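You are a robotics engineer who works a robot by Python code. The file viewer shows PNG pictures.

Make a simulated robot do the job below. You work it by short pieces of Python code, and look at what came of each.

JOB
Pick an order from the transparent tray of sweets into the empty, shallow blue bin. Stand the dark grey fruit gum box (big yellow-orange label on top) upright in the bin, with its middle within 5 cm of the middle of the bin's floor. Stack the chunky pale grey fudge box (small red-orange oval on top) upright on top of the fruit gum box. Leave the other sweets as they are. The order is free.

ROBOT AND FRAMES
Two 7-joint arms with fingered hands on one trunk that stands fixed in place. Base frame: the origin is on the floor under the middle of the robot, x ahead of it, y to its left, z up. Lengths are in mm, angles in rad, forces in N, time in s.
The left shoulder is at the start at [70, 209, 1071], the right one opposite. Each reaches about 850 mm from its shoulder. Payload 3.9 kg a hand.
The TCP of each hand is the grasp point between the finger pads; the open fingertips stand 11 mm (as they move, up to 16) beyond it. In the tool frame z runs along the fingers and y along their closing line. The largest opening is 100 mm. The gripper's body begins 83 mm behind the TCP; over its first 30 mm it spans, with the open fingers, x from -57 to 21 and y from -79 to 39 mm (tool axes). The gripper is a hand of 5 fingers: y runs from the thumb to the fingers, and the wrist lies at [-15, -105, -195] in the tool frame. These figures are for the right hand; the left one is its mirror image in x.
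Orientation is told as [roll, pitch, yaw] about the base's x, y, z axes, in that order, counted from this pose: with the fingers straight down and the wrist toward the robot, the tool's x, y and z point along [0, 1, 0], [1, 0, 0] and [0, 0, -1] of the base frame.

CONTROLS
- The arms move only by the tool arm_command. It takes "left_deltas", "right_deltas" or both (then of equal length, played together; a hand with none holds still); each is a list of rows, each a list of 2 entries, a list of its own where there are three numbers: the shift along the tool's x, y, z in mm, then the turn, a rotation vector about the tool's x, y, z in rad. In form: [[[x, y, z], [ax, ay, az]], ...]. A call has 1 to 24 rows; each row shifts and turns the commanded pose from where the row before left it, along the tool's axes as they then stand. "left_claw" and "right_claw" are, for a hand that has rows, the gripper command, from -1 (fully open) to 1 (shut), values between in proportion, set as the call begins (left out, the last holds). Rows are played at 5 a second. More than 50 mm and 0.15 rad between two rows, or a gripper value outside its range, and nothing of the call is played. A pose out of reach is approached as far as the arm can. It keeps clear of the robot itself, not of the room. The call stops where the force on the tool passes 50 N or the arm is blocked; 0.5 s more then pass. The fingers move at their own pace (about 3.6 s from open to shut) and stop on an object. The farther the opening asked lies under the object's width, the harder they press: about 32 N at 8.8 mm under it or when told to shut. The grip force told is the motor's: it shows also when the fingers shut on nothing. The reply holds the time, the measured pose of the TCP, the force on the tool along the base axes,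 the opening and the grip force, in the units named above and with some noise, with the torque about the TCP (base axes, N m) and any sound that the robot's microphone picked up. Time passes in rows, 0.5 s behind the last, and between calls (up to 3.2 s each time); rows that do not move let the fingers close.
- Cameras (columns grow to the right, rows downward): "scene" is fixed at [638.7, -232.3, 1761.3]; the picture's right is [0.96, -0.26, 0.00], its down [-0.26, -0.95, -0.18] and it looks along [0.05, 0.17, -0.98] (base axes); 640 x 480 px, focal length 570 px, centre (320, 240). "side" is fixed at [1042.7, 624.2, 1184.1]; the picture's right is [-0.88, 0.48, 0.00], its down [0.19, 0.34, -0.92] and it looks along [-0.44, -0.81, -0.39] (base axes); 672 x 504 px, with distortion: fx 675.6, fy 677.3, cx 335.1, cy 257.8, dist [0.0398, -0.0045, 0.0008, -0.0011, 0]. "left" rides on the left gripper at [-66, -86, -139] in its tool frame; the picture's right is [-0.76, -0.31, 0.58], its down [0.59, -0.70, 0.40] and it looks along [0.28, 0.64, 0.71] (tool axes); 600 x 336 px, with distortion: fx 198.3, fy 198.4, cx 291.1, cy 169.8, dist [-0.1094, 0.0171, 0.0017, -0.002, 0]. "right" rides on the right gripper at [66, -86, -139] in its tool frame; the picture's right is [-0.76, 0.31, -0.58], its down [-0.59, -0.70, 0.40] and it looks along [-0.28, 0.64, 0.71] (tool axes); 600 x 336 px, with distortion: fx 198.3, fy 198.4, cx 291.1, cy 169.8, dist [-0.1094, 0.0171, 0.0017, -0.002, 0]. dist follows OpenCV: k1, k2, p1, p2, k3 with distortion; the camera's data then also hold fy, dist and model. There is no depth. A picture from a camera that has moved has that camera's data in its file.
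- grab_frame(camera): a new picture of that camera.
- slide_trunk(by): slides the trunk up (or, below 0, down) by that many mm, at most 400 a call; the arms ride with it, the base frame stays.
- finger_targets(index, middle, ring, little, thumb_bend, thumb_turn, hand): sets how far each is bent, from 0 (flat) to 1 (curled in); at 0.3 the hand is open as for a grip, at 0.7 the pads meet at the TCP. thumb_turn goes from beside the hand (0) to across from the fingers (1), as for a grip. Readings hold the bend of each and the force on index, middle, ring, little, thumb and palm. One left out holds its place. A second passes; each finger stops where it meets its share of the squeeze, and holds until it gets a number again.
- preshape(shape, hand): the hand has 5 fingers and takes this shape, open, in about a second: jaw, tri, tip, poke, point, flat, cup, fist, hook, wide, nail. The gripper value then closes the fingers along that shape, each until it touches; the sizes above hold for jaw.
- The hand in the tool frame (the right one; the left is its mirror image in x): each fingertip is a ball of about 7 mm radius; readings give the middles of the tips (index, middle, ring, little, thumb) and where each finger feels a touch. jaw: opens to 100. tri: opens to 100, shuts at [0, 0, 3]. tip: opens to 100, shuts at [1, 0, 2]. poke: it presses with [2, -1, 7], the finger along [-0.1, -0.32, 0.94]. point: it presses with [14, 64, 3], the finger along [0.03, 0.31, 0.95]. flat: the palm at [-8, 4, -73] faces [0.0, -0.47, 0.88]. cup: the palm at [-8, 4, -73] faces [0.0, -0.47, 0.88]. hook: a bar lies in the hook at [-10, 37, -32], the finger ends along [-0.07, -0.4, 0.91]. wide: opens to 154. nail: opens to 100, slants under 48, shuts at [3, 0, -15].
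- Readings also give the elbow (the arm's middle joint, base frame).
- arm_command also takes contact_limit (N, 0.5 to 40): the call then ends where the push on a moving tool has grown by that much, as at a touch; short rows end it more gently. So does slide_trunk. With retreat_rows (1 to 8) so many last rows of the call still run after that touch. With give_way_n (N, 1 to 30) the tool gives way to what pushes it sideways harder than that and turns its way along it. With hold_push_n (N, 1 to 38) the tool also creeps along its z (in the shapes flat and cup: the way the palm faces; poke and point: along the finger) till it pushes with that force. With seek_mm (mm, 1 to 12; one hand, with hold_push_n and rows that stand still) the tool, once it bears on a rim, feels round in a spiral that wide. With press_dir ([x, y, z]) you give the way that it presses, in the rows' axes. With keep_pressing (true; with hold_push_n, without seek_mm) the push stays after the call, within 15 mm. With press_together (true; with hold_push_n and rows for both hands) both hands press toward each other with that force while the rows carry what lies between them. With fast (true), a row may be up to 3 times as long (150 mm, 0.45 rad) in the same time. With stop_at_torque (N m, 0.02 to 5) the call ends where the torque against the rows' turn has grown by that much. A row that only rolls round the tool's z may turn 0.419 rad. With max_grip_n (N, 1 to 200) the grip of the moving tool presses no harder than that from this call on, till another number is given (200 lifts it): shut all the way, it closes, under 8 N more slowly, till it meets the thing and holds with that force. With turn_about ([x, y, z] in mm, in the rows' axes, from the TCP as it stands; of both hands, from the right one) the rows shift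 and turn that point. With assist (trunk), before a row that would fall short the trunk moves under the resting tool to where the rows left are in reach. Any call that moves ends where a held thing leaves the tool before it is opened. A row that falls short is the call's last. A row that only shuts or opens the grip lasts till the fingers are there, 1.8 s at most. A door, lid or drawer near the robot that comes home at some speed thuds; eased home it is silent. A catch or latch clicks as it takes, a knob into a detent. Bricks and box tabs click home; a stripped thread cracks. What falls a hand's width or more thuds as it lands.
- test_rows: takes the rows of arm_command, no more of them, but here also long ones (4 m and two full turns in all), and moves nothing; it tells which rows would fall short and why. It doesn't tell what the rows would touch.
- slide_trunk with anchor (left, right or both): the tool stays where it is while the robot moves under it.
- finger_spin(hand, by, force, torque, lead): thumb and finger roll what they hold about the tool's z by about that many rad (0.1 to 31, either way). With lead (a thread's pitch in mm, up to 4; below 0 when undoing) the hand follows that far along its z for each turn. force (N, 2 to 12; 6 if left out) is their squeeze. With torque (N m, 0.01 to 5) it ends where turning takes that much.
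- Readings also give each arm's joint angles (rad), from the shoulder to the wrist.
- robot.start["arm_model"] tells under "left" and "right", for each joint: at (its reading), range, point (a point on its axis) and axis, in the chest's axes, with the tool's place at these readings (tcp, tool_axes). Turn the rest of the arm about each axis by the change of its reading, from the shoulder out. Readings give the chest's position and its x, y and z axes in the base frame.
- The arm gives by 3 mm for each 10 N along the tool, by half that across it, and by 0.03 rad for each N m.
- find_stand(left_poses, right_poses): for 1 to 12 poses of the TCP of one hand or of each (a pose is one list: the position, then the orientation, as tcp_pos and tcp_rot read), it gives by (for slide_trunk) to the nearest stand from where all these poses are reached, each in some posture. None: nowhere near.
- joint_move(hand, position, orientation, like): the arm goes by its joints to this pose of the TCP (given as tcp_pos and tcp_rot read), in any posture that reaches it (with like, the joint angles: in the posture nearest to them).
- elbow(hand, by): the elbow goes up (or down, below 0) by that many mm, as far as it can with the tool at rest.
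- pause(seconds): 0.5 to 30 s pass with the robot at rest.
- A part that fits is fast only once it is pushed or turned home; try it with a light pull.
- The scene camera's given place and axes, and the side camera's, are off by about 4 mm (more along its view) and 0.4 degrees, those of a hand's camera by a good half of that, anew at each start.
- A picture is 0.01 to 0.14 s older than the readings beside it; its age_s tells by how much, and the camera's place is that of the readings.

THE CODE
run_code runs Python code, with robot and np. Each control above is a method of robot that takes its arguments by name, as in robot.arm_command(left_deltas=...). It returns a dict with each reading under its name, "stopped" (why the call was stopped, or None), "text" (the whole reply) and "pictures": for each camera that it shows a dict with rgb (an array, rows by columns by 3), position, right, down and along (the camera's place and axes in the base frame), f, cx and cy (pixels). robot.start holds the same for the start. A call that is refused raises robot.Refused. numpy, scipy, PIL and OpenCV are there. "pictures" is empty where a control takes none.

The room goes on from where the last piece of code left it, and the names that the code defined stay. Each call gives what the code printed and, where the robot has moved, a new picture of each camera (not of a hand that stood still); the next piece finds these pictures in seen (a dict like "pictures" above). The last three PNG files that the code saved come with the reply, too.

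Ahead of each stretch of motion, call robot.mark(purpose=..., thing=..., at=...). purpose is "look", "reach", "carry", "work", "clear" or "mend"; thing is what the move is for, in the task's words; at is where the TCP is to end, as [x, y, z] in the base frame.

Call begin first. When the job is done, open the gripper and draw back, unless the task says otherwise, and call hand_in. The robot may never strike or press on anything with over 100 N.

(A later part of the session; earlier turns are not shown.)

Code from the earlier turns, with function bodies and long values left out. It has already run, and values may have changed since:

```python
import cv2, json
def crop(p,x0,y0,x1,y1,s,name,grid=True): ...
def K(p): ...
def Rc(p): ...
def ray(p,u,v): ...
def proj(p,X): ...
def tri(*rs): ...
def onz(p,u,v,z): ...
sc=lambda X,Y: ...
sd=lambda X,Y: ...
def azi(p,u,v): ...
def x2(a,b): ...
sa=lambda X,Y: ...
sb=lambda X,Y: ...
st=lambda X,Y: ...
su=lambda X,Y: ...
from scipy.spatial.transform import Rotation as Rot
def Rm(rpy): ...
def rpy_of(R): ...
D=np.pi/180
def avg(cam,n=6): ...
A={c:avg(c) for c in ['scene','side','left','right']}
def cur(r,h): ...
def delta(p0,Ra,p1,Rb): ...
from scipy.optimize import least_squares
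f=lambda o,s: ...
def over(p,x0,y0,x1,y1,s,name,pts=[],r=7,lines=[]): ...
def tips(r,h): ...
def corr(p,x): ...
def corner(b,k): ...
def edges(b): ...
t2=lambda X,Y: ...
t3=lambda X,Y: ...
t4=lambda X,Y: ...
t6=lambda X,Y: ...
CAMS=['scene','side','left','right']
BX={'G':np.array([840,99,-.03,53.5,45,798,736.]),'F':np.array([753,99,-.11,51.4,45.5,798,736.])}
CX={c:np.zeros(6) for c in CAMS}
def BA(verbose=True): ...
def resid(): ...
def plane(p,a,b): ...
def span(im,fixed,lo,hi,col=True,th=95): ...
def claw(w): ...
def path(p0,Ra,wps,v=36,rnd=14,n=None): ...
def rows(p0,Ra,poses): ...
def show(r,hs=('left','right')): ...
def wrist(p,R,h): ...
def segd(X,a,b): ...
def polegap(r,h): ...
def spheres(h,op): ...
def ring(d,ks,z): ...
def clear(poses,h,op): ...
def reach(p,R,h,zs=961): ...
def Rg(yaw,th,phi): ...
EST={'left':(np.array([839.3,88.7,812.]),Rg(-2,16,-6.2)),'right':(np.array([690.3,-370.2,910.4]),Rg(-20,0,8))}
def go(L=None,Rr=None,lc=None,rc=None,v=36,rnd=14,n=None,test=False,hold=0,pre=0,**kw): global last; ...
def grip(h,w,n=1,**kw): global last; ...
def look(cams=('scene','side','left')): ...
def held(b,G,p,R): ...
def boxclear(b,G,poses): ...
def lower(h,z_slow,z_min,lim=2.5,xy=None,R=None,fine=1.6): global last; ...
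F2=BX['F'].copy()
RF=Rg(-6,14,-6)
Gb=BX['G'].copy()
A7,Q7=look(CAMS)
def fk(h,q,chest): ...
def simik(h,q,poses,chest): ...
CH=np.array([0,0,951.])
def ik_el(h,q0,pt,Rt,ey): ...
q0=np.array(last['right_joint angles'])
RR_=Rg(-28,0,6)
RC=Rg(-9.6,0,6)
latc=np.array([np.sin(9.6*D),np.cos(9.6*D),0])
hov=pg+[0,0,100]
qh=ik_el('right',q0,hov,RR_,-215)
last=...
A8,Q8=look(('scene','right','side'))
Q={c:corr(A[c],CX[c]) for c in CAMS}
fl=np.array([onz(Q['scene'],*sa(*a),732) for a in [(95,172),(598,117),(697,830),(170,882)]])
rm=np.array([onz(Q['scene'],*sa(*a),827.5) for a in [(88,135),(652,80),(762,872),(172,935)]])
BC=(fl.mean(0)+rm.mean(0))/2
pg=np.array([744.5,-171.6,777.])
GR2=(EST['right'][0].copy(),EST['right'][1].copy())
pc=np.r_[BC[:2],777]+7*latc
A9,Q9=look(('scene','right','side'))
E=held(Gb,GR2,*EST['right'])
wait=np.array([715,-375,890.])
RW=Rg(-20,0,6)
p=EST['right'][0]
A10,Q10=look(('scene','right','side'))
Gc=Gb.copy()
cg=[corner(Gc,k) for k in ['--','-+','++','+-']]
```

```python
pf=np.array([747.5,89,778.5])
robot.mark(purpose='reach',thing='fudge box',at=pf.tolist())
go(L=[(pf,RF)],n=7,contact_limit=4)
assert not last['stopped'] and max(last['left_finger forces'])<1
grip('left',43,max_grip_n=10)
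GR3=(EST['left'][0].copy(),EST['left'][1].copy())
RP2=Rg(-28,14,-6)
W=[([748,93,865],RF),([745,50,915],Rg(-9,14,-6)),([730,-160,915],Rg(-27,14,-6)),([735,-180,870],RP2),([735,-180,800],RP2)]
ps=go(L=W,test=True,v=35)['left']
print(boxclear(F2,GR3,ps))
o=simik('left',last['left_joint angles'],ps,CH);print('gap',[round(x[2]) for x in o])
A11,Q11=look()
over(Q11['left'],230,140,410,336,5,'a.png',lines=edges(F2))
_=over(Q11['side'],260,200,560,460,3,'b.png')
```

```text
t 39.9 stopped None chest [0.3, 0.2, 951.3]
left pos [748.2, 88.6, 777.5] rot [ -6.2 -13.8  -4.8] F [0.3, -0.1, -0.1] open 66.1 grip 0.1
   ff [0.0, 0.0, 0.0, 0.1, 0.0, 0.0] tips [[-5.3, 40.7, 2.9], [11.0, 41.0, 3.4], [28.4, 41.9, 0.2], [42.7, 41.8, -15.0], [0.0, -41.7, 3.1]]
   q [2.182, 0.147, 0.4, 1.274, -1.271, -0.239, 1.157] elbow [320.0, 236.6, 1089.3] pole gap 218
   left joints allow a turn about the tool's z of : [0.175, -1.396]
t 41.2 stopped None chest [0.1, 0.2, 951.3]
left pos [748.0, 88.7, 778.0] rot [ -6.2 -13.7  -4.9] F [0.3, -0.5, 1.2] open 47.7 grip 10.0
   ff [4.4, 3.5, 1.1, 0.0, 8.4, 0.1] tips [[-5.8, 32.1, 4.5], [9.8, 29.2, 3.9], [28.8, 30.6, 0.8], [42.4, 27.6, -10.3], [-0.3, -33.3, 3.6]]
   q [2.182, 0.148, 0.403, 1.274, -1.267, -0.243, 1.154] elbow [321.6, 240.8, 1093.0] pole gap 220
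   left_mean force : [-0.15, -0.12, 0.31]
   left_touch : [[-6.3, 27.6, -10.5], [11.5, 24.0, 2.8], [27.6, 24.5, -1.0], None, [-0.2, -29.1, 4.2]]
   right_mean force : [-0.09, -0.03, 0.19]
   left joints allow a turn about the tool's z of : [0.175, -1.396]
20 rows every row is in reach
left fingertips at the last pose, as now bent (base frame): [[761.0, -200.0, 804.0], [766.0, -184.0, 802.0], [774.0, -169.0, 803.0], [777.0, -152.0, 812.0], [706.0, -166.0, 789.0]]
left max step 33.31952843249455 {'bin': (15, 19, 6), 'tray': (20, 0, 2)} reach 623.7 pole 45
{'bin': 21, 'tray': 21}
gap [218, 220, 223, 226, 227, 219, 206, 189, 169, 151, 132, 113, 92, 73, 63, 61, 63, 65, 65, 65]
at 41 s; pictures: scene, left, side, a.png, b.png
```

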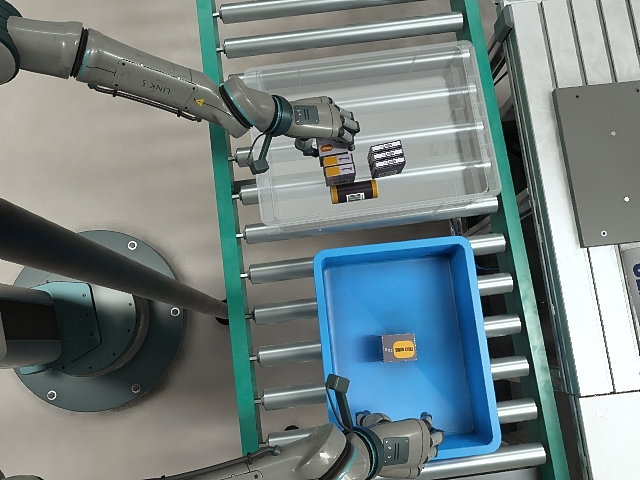

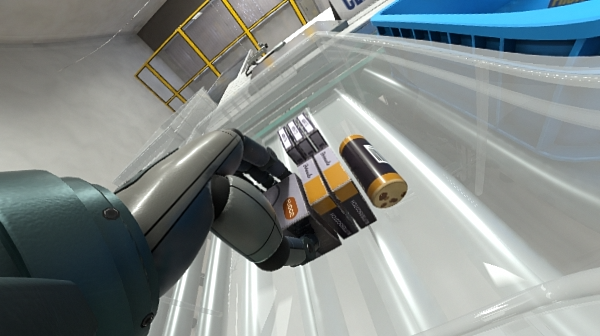

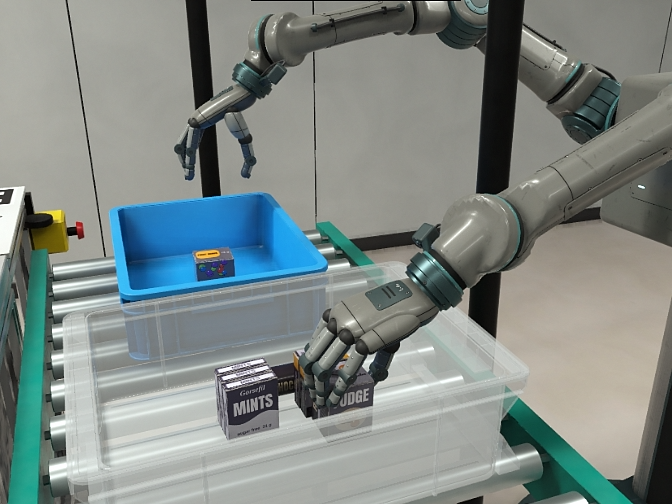

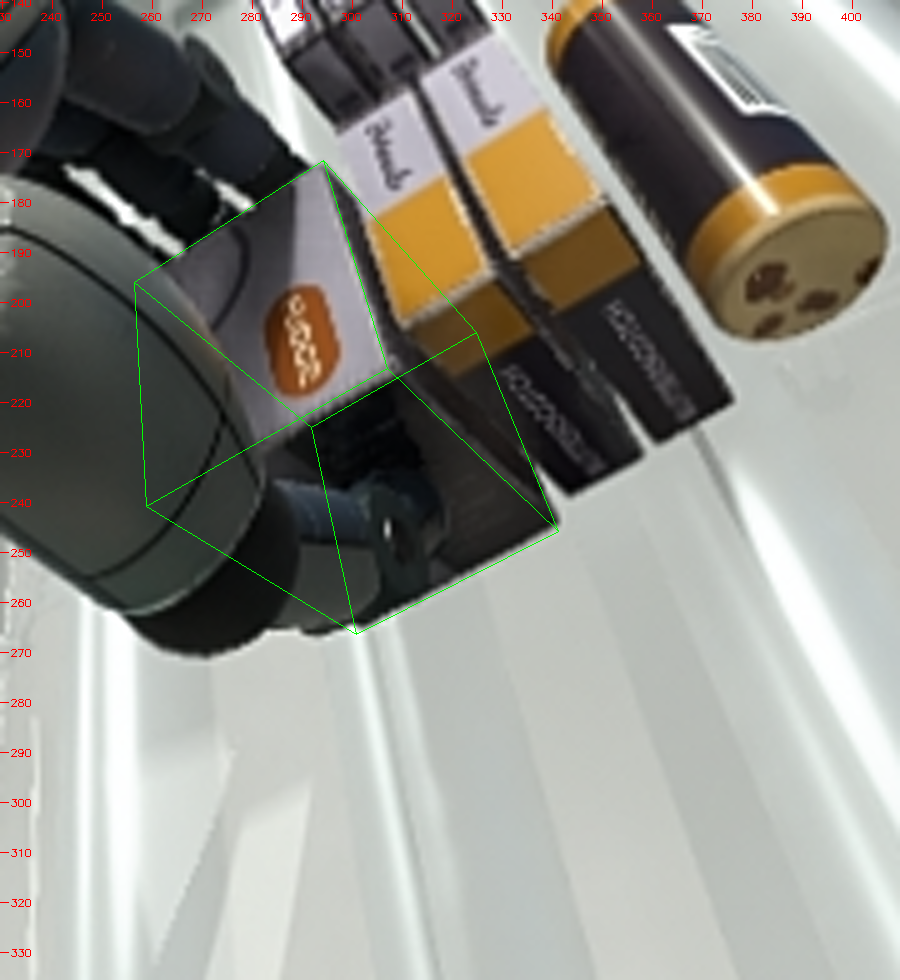

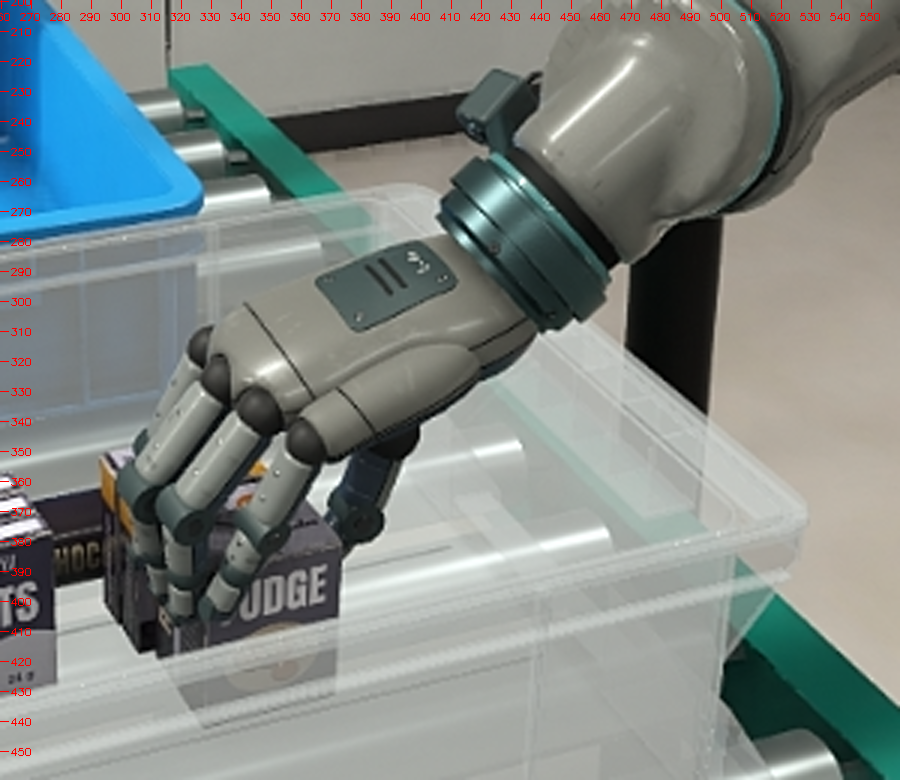

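```python
robot.mark(purpose='carry',thing='fudge box',at=[735,-180,779])
go(L=W,v=35)
assert not last['stopped'] and last['left_finger forces'][4]>4
lower('left',785,773)
A12,Q12=look(('right','left'))
E=held(F2,GR3,*EST['left'])
_=over(Q12['right'],0,40,300,280,4,'a.png',lines=E)
```

```text
t 45.7 stopped None chest [0.4, 0.2, 951.7]
left pos [734.9, -179.6, 800.2] rot [ -6.2 -13.9 -26.6] F [0.3, -0.5, -0.9] open 45.6 grip 9.4
   ff [4.1, 4.0, 1.0, 0.1, 8.9, 0.0] tips [[-6.4, 29.2, 4.1], [9.8, 29.2, 3.9], [27.3, 29.3, -0.6], [43.1, 24.3, -10.5], [-0.1, -32.6, 3.2]]
   q [1.772, -0.283, 0.911, 0.492, -0.808, -0.632, 0.454] elbow [334.4, 106.0, 987.5] pole gap 63
   left_touch : [[-6.7, 26.1, -10.2], [11.5, 23.7, 4.5], [27.1, 23.0, -0.9], None, [0.8, -28.9, 2.3]]
   left joints allow a turn about the tool's z of : [0.175, -0.349]
t 47.6 stopped stopped in row 7 (left hand): the force on the tool changed by as much as was asked; the commanded pose now lies on the row's line, as far along as the tool got chest [0.2, 0.2, 951.6]
left pos [735.4, -180.4, 785.1] rot [ -6.2 -13.9 -26.6] F [0.6, -0.2, 0.8] open 46.0 grip 10.0
   ff [4.8, 4.1, 1.0, 0.0, 9.2, 0.0] tips [[-6.0, 31.3, 3.8], [9.8, 29.2, 3.9], [27.3, 29.3, -0.6], [43.1, 24.3, -10.5], [-0.1, -32.6, 3.2]]
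   q [1.751, -0.281, 0.888, 0.501, -0.817, -0.597, 0.454] elbow [339.1, 105.7, 980.1] pole gap 64
   left_touch : [[-7.5, 25.3, -9.0], [11.5, 23.8, 4.0], [26.7, 23.8, 0.5], None, [0.9, -27.6, 3.5]]
   left joints allow a turn about the tool's z of : [0.175, -0.175]
   stopped in row 7 (left hand) : the force on the tool changed by as much as was asked; the commanded pose now lies on the row's line, as far along as the tool got
at 48 s; pictures: scene, left, side, a.png
```

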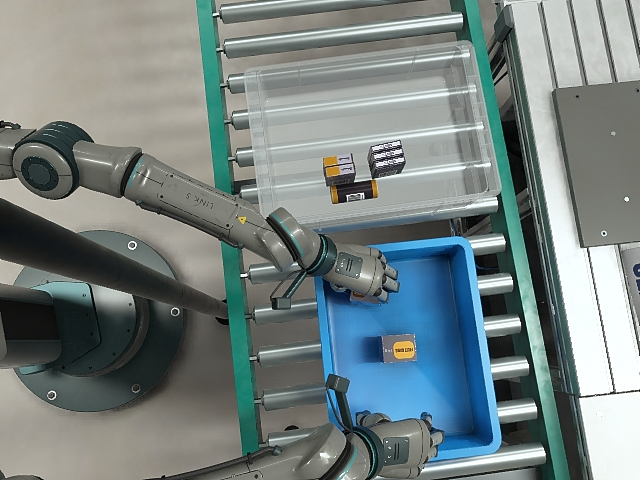

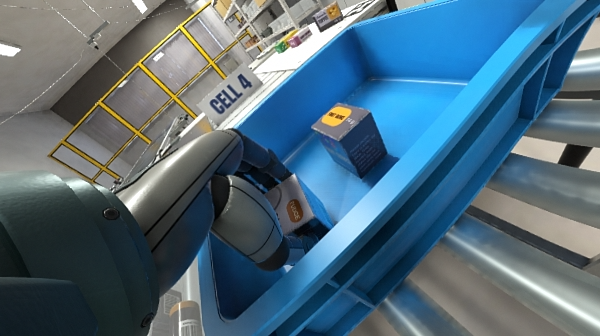

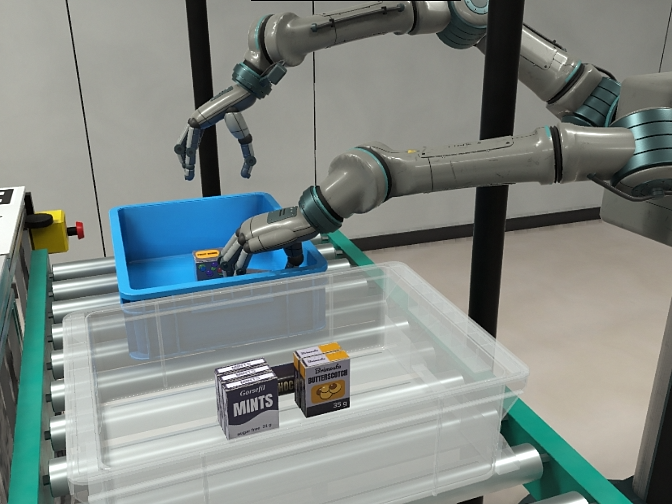

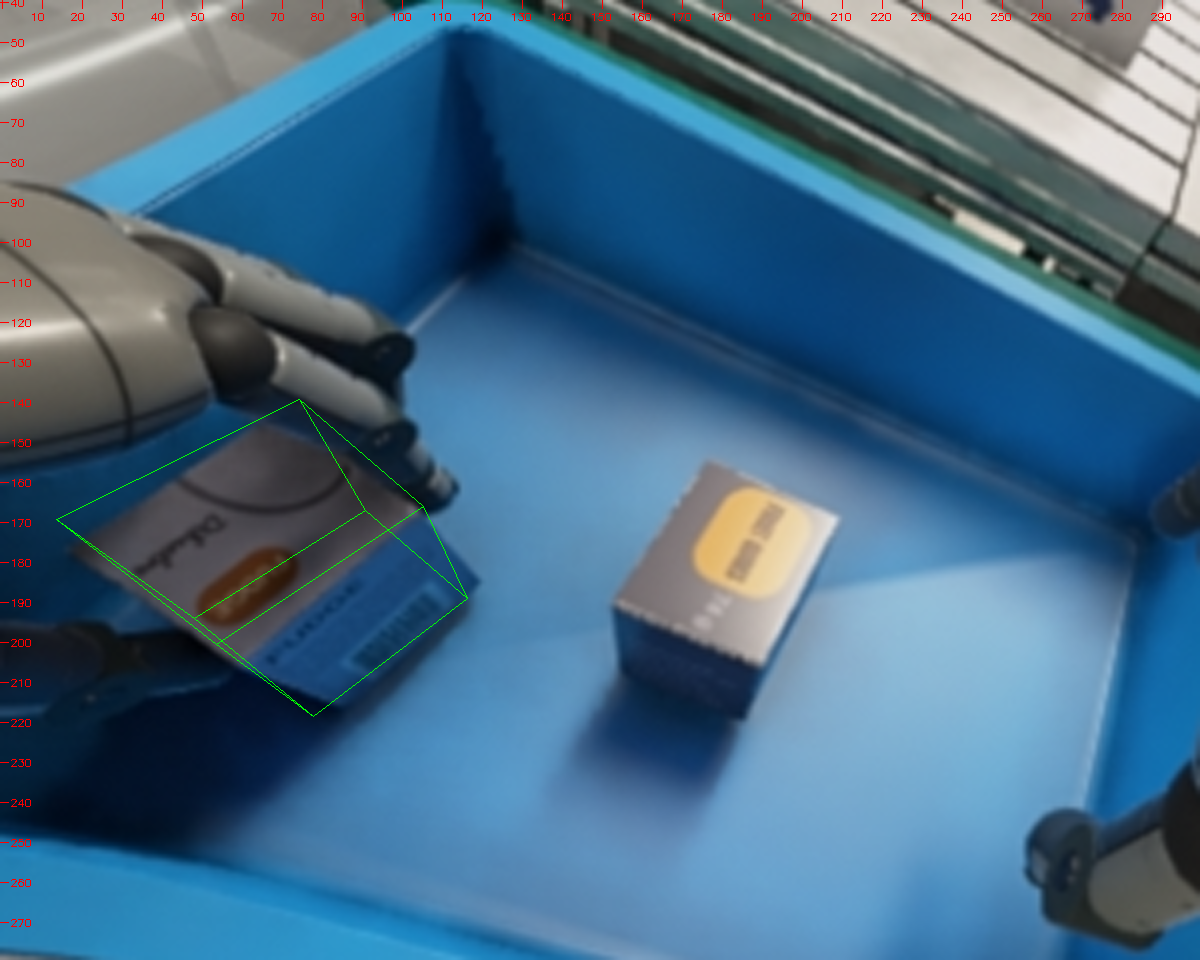

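```python
crop(Q12['right'],5,130,135,230,8,'a.png')
_=crop(Q12['left'],245,155,345,275,8,'b.png')
```

```text
at 48 s; pictures: a.png, b.png
```

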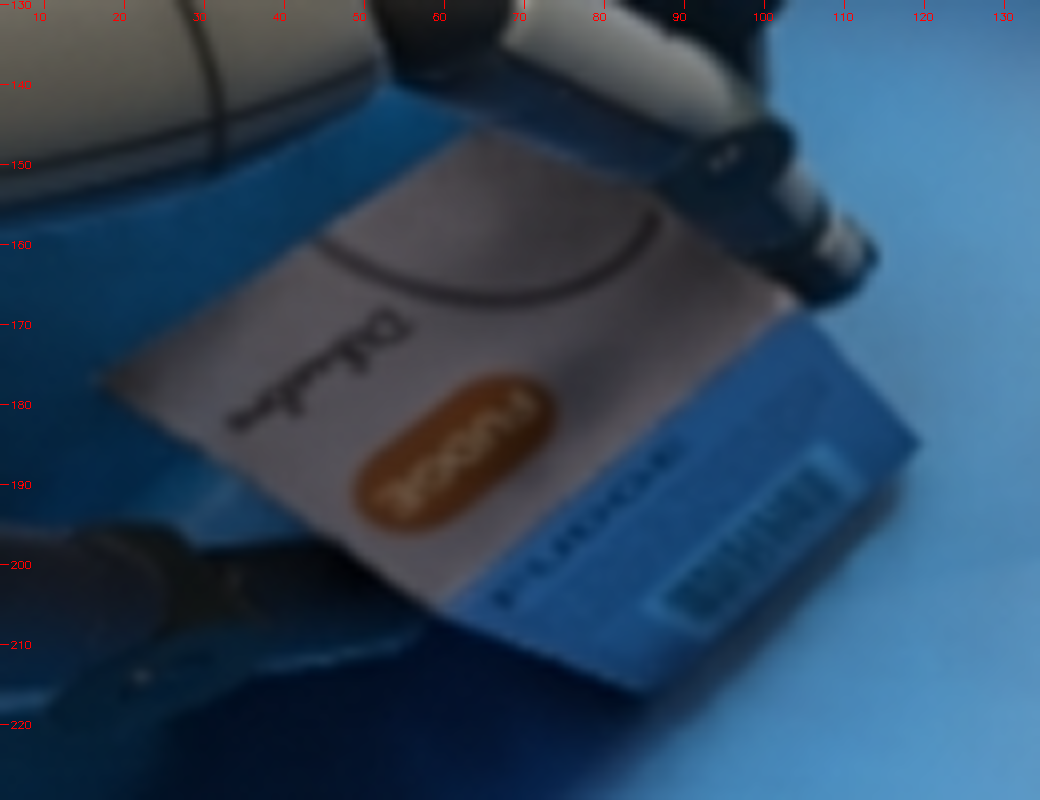

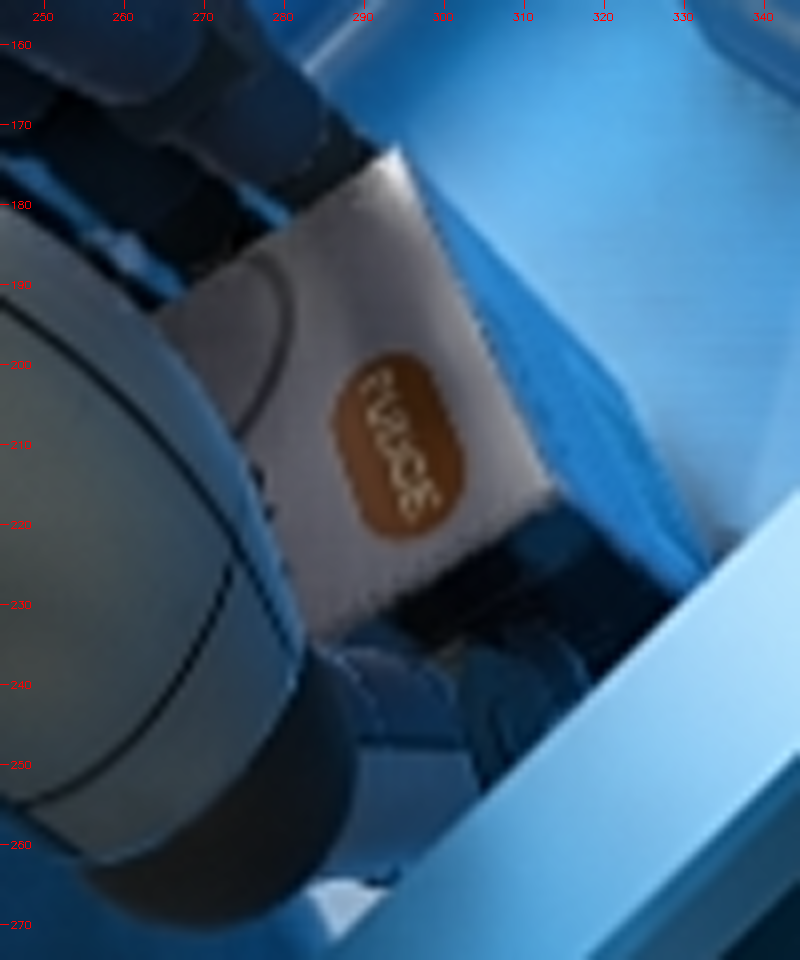

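```python
def loc(b,k): return np.array([(1 if k[0]=='+' else -1)*b[3]/2,(1 if k[1]=='+' else -1)*b[4]/2,(-1 if len(k)>2 else 1)*(b[5]-b[6])/2])
def fitbox(b,obs,x0):
    def r(x):
        R=Rot.from_euler('xyz',x[3:]*D).as_matrix()
        return np.concatenate([proj(p,x[:3]+R@loc(b,k))[0]-uv for p,k,uv in obs])
    s=least_squares(r,np.array(x0,float));R=Rot.from_euler('xyz',s.x[3:]*D).as_matrix()
    print('pose',s.x,'rms',np.sqrt(np.mean(s.fun**2)).round(2),{k:(s.x[:3]+R@loc(b,k)) for k in ['--b','-+b','++b','+-b']})
    return s.x[:3],R
w1=f((5,130),8);w2=f((245,155),8)
ob=[(Q12['right'],k,w1(*a)) for k,a in {'-+':(92,382),'+-':(803,305),'--':(442,610),'+-b':(922,442),'--b':(645,698)}.items()]+[(Q12['left'],k,w2(*a)) for k,a in {'+-':(395,147),'--':(556,490),'+-b':(625,392)}.items()]
cF,RFb=fitbox(F2,ob,[738,-173,768,0,0,-28])
```

```text
pose [ 739.  -173.3  764.5    1.1   -6.1  -23.8] rms 0.46 {'--b': array([ 709.9, -184.6,  729.8]), '-+b': array([ 728.1, -143.1,  730.7]), '++b': array([ 774.8, -163.7,  736.1]), '+-b': array([ 756.6, -205.2,  735.3])}
at 48 s; pictures: none, as the robot has not moved
```

```python
rest=np.array([690,130,930.])
W=[([736.5,-180,850],RP2),([734,-150,900],Rg(-25,14,-6)),(rest,Rg(-6,6,-3))]
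ps=go(L=W,test=True,v=42)['left']
o=simik('left',last['left_joint angles'],ps,CH);print('gap',[round(x[2]) for x in o])
robot.mark(purpose='clear',thing='fudge box',at=rest.tolist())
grip('left',72)
assert max(last['left_finger forces'])<1
go(L=W,v=42)
A13,Q13=look(('scene','right','side'))
crop(Q13['right'],5,130,135,230,8,'a.png')
_=crop(Q13['scene'],330,250,410,330,10,'b.png')
```

```text
14 rows every row is in reach
left fingertips at the last pose, as now bent (base frame): [[721.0, 121.0, 928.0], [720.0, 138.0, 927.0], [722.0, 154.0, 930.0], [718.0, 171.0, 940.0], [658.0, 133.0, 922.0]]
left max step 40.19883742146865 {'bin': (13, 0, 6), 'tray': (49, 6, 8)} reach 623.1 pole 45
gap [64, 63, 62, 69, 83, 105, 126, 147, 168, 189, 209, 225, 236, 240]
t 49.0 stopped None chest [0.3, 0.2, 951.7]
left pos [735.4, -180.5, 784.9] rot [ -6.2 -13.9 -26.6] F [-0.1, 0.6, 0.1] open 70.6 grip 0.0
   ff [0.0, 0.0, 0.0, 0.0, 0.0, 0.1] tips [[-6.4, 43.2, 2.9], [10.9, 43.4, 3.7], [27.0, 43.1, 0.2], [43.2, 44.2, -15.7], [-0.5, -43.9, 3.3]]
   q [1.751, -0.281, 0.888, 0.503, -0.817, -0.597, 0.454] elbow [339.1, 105.7, 980.1] pole gap 64
   left_mean force : [0.18, -0.25, 0.17]
   right_mean force : [0.2, 0.02, 0.07]
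   left joints allow a turn about the tool's z of : [0.175, -0.175]
t 52.2 stopped None chest [0.0, -0.5, 951.3]
left pos [691.0, 130.5, 930.4] rot [-3.3 -6.  -6. ] F [0.4, -0.3, 0.5] open 70.0 grip 0.1
   ff [0.0, 0.0, 0.0, 0.1, 0.2, 0.0] tips [[-6.4, 43.2, 2.9], [10.9, 43.4, 3.7], [27.0, 43.1, 0.2], [43.2, 44.2, -15.7], [-0.5, -43.9, 3.3]]
   q [2.459, 0.398, 0.625, 1.356, -0.784, -0.803, 0.763] elbow [259.8, 305.2, 1149.6] pole gap 226
   left joints allow a turn about the tool's z of : [1.222, -1.571]
at 52 s; pictures: scene, left, side, a.png, b.png
```

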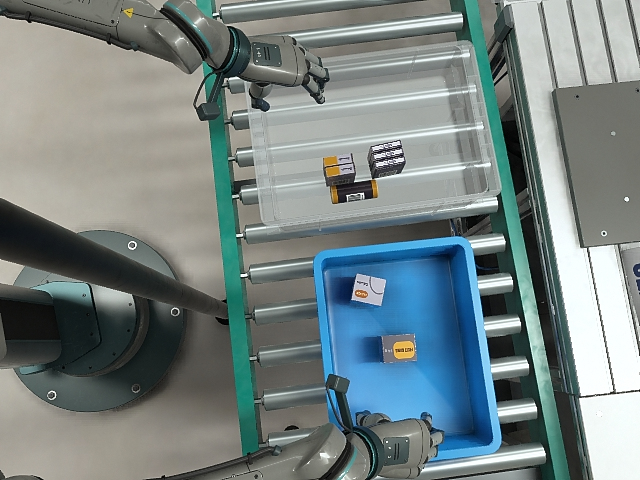

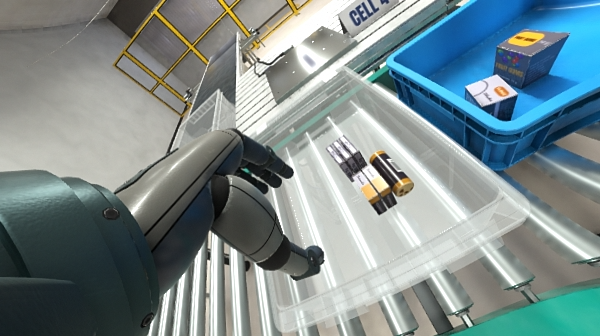

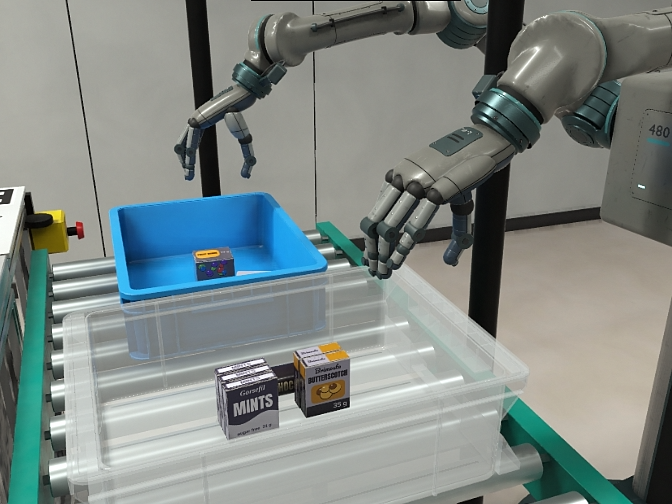

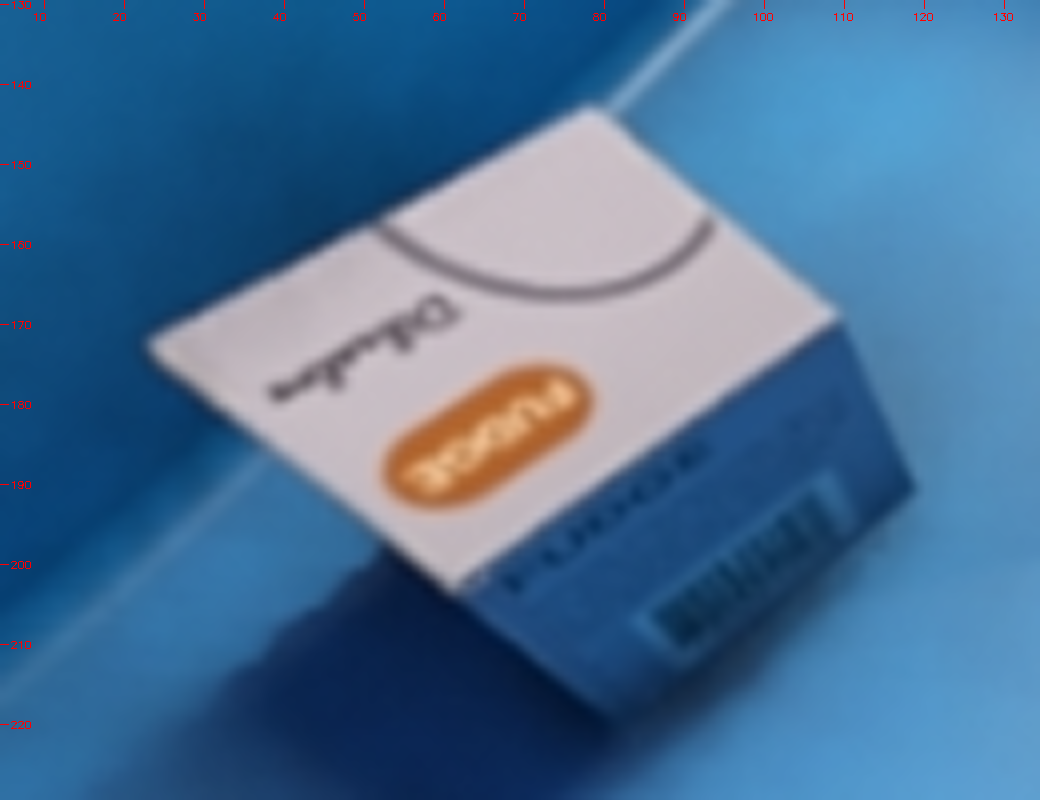

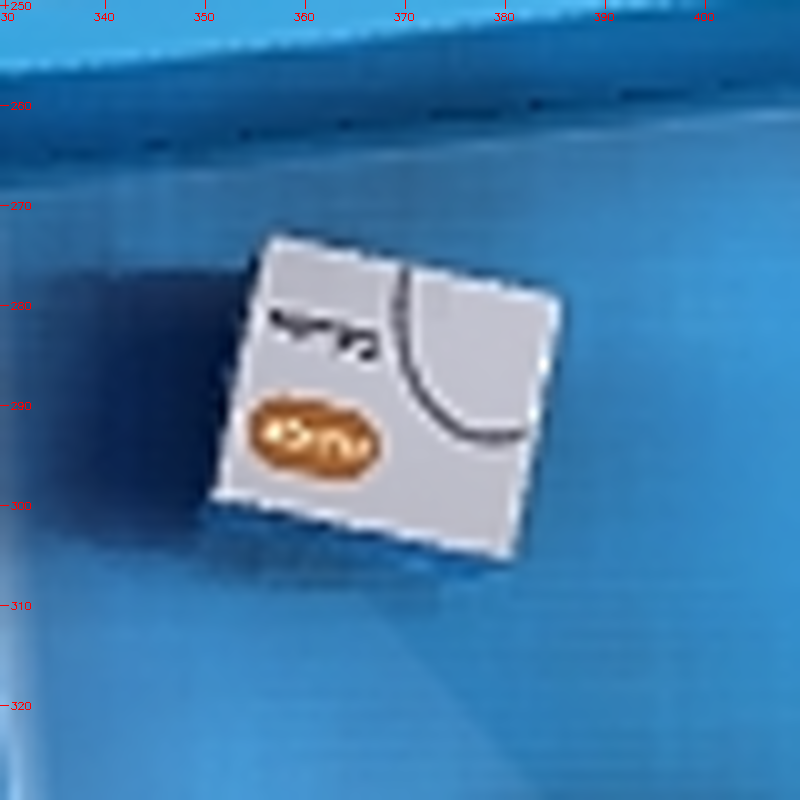

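```python
w3=f((330,250),10)
ob=[(Q13['right'],k,w1(*a)) for k,a in {'-+':(140,347),'++':(595,98),'+-':(845,316),'--':(453,597),'+-b':(919,490),'--b':(610,725)}.items()]+[(Q13['scene'],k,w3(*a)) for k,a in {'-+':(270,231),'++':(565,295),'+-':(511,562),'--':(209,497)}.items()]
cF,RFb=fitbox(F2,ob,[738,-173,763,0,0,-28])
def shift(a,b,x0,y0,x1,y1):
    ga=a['rgb'][y0:y1,x0:x1].mean(2).astype(np.float32);gb=b['rgb'][y0:y1,x0:x1].mean(2).astype(np.float32)
    return cv2.findTransformECC(ga,gb,np.eye(2,3,dtype=np.float32),cv2.MOTION_TRANSLATION)[1][:,2].round(2).tolist()
for n,a in [('after gum relay',A7),('after gum placed',A10),('now',A13)]:
    print(n,'bin',shift(A['scene'],a['scene'],430,240,470,275),'sweets',shift(A['scene'],a['scene'],320,165,410,210))
print('gum',shift(A10['scene'],A13['scene'],375,328,422,368))
crop(Q13['right'],130,140,230,240,8,'a.png');crop(Q13['scene'],360,315,440,395,10,'b.png');_=crop(Q13['side'],170,220,260,300,10,'c.png')
```

```text
pose [ 738.5 -174.1  762.1    1.5   -0.1  -27.4] rms 0.8 {'--b': array([ 705.8, -181.7,  729.8]), '-+b': array([ 726.7, -141.5,  731. ]), '++b': array([ 772.2, -165.1,  731.1]), '+-b': array([ 751.3, -205.4,  729.9])}
after gum relay bin [0.009999999776482582, -0.009999999776482582] sweets [0.019999999552965164, -0.009999999776482582]
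after gum placed bin [-0.0, 0.20999999344348907] sweets [0.019999999552965164, -0.009999999776482582]
now bin [0.07999999821186066, 0.8100000023841858] sweets [0.009999999776482582, 0.019999999552965164]
gum [0.07000000029802322, 0.6100000143051147]
at 52 s; pictures: a.png, b.png, c.png
```

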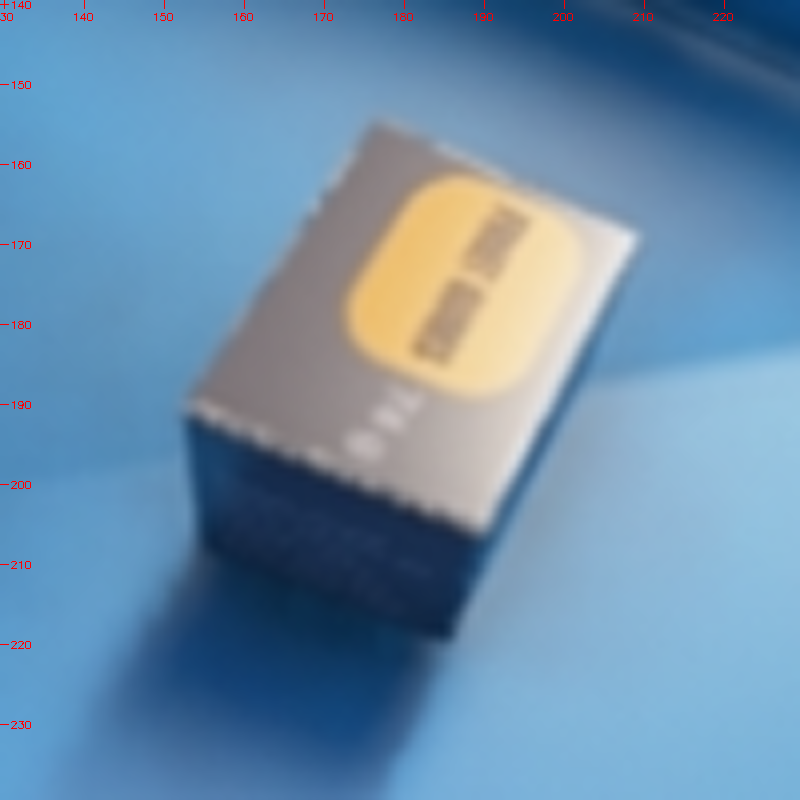

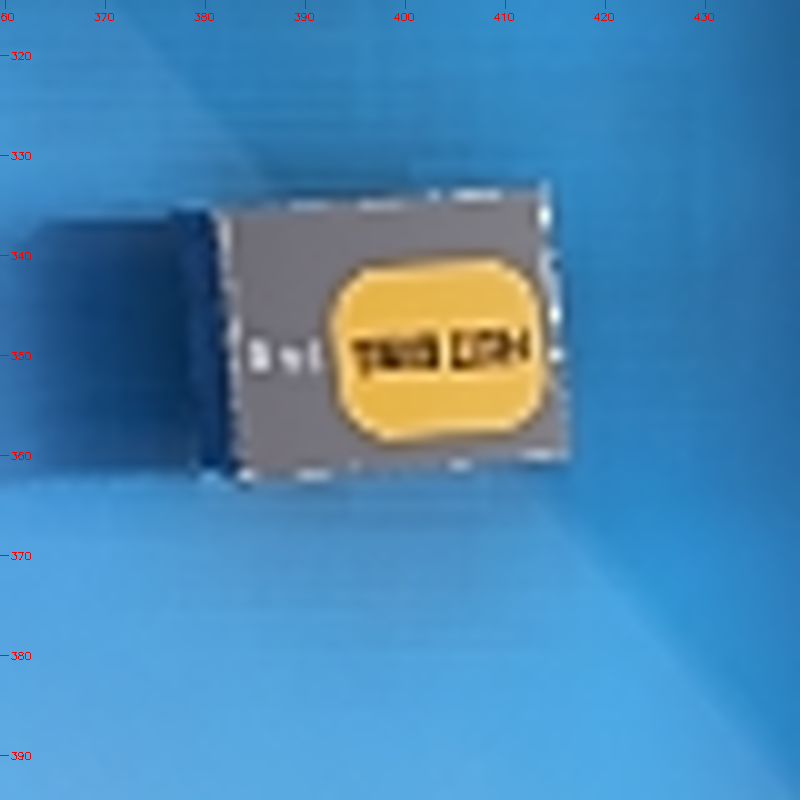

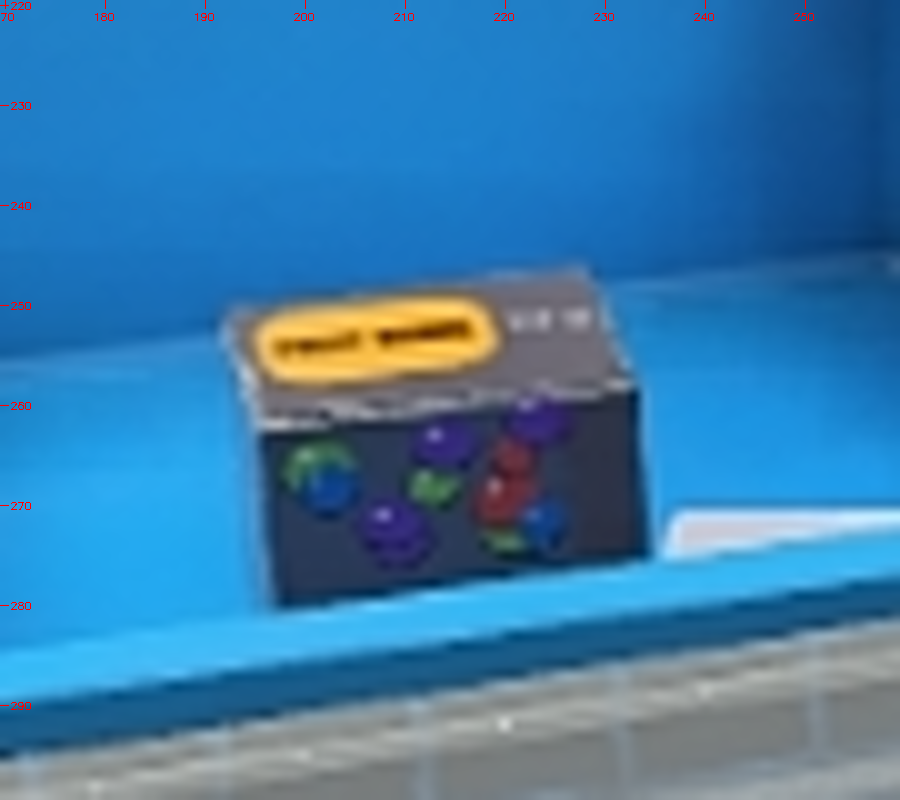

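```python
w4=f((130,140),8);w5=f((360,315),10);w6=f((170,220),10)
ob=[(Q13['right'],k,w4(*a)) for k,a in {'-+':(180,412),'++':(375,116),'+-':(642,234),'--':(486,535),'--b':(452,642)}.items()]+[(Q13['scene'],k,w5(*a)) for k,a in {'-+':(216,211),'++':(548,188),'+-':(569,459),'--':(236,481)}.items()]+[(Q13['side'],k,w6(*a)) for k,a in {'-+':(640,386),'++':(260,430),'+-':(220,312),'--':(585,268)}.items()]
cG,RGb=fitbox(BX['G'],ob,[760,-282,763,0,0,-10])
yF=-27.4;RR2=Rg(yF,0,6)
pg2=np.r_[cF[:2],775]+7*np.array([np.sin(-yF*D),np.cos(yF*D),0])+[1,0,0]
W=[(pg2+[-2,-25,95],RR2),(pg2+[0,0,55],RR2),(pg2,RR2)]
ps=go(Rr=W,test=True,v=30)['right']
o=simik('right',last['right_joint angles'],ps,CH);g=[round(x[2]) for x in o];print('gap',g)
assert min(g)>30
robot.mark(purpose='reach',thing='fudge box',at=[float(x) for x in pg2.round()])
go(Rr=W,v=30)
assert not last['stopped'] and max(last['right_finger forces'])<1
grip('right',42,max_grip_n=10)
GR4=(EST['right'][0].copy(),EST['right'][1].copy())
F3=F2.copy();F3[:3]=[cF[0],cF[1],yF*D];F3[5:]=[794.2,730.7]
A14,Q14=look(('right',))
_=over(Q14['right'],200,130,380,310,5,'a.png',lines=edges(F3))
```

```text
pose [ 760.8 -282.6  762.1   -0.6   -0.9  -10.7] rms 0.73 {'--b': array([ 730.3, -299.9,  730.4]), '-+b': array([ 738.6, -255.9,  730. ]), '++b': array([ 792.1, -266.1,  730.8]), '+-b': array([ 783.8, -310. ,  731.3])}
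14 rows every row is in reach
right fingertips at the last pose, as now bent (base frame): [[783.0, -182.0, 773.0], [775.0, -197.0, 770.0], [768.0, -211.0, 772.0], [761.0, -227.0, 787.0], [703.0, -147.0, 772.0]]
right max step 28.284411970305452 {'bin': (22, 10, 7), 'tray': (62, 13, 3)} reach 573.1 pole 36
gap [214, 205, 191, 172, 150, 127, 104, 82, 66, 56, 52, 50, 49, 49]
t 55.3 stopped None chest [0.2, 0.9, 951.1]
right pos [742.2, -168.9, 775.0] rot [  5.7   0.1 -27.4] F [0.2, 0.1, -0.2] open 69.5 grip 0.0
   ff [0.1, 0.0, 0.0, 0.0, 0.0, 0.0] tips [[5.9, 43.6, 2.8], [-11.3, 43.2, 4.4], [-26.6, 43.1, 0.0], [-42.6, 43.4, -16.3], [0.2, -44.2, 2.3]]
   q [2.183, -0.017, 0.162, 1.087, -0.522, -0.691, 1.248] elbow [322.0, -199.0, 1090.2] pole gap 47
   right joints allow a turn about the tool's z of : [0.698, -1.396]
t 56.6 stopped None chest [0.1, 0.9, 951.2]
right pos [742.4, -169.0, 775.4] rot [  5.7   0.  -27.4] F [0.7, -0.1, 0.6] open 44.4 grip 9.7
   ff [4.5, 3.9, 0.9, 0.0, 9.1, 0.0] tips [[5.8, 28.8, 3.7], [-11.3, 28.6, 4.1], [-27.4, 29.1, 0.1], [-42.5, 24.8, -11.2], [0.8, -32.3, 2.8]]
   q [2.183, -0.017, 0.162, 1.087, -0.524, -0.689, 1.248] elbow [322.0, -199.0, 1090.2] pole gap 47
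   left_mean force : [0.02, 0.1, 0.19]
   right_mean force : [0.37, -0.12, -0.2]
   right_touch : [[6.3, 23.9, 3.8], [-10.6, 23.4, 4.3], [-27.2, 22.9, 0.1], None, [0.9, -28.3, 2.8]]
   right joints allow a turn about the tool's z of : [0.698, -1.396]
at 57 s; pictures: scene, right, side, a.png
```

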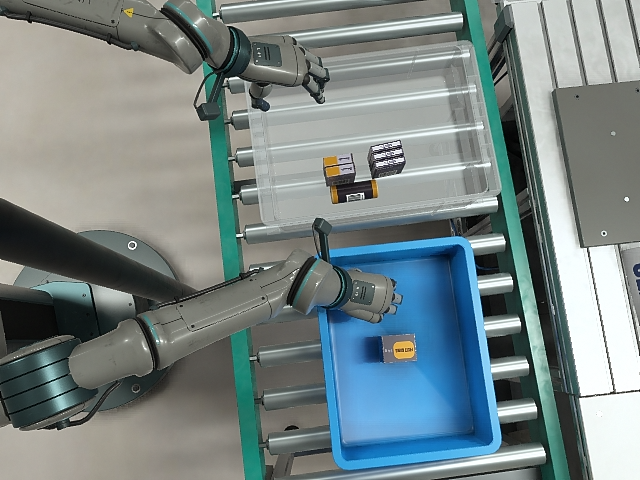

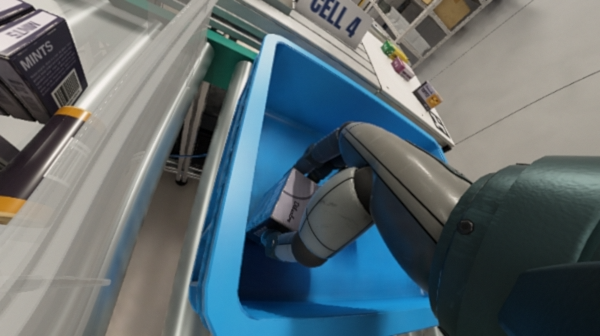

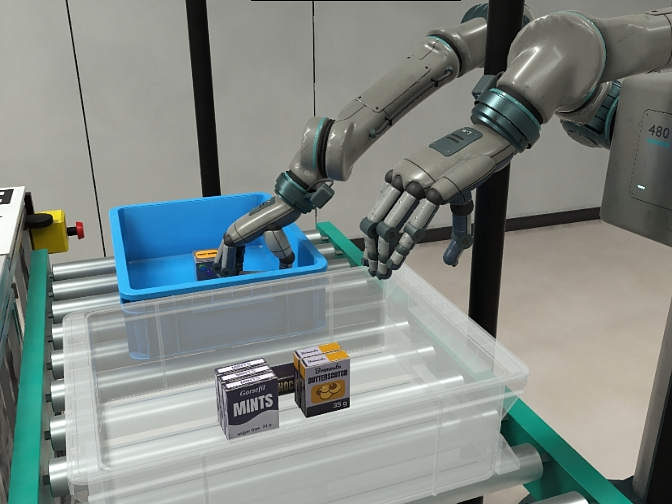

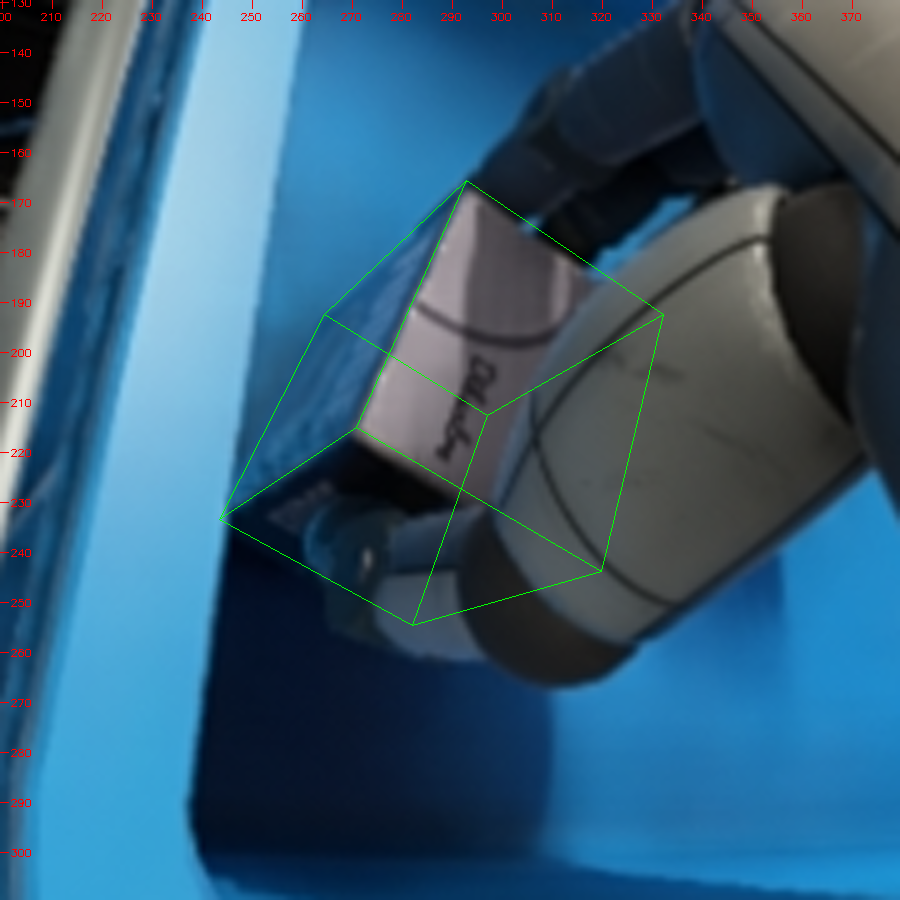

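```python
dR=Rot.from_euler('z',(-10.7-yF)*D).as_matrix()
RS=dR@GR4[1]
pS=np.r_[cG[:2],0]+dR@(GR4[0]-np.r_[cF[:2],0])+[0,0,63.1];print(pS)
robot.mark(purpose='carry',thing='fudge box',at=[float(x) for x in pS.round()])
go(Rr=[(GR4[0]+[0,-3,65],GR4[1]),(GR4[0]+[3,-25,92],Rg(-24,0,6)),(pS+[0,0,30],RS),(pS+[0,0,10],RS)],v=27,rnd=9)
A15,Q15=look(CAMS)
Gc=BX['G'].copy();Gc[:3]=[cG[0],cG[1],-10.7*D];Gc[5:]=[793.8,730.7]
cc=[e[0] for e in held(F3,GR4,*EST['right'])]+[e[0] for e in edges(Gc)]
over(Q15['right'],200,140,350,290,6,'a.png',cc,.1)
over(Q15['side'],170,180,270,290,8,'b.png',cc,.1)
_=over(Q15['left'],460,0,600,110,7,'c.png',cc,.1)
```

```text
[ 763.  -275.8  838.1]
t 59.3 stopped None chest [-0.2, 0.5, 951.7]
right pos [762.6, -275.5, 848.4] rot [  6.    0.1 -10.6] F [0.9, -0.7, -0.6] open 44.1 grip 8.0
   ff [4.4, 4.8, 0.8, 0.0, 10.1, 0.2] tips [[5.8, 28.8, 3.7], [-12.4, 28.1, 4.5], [-27.8, 27.9, -0.3], [-42.6, 22.4, -11.6], [1.3, -34.3, 3.4]]
   q [2.135, 0.354, 0.438, 0.838, -0.435, -0.871, 0.562] elbow [315.2, -299.5, 1076.1] pole gap 159
   right_touch : [[5.7, 23.7, 3.8], [-11.1, 23.8, 4.3], [-27.0, 22.0, -0.9], None, [1.1, -27.8, 3.2]]
   right joints allow a turn about the tool's z of : [0.698, -0.698]
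at 59 s; pictures: scene, right, side, a.png, b.png, c.png
```

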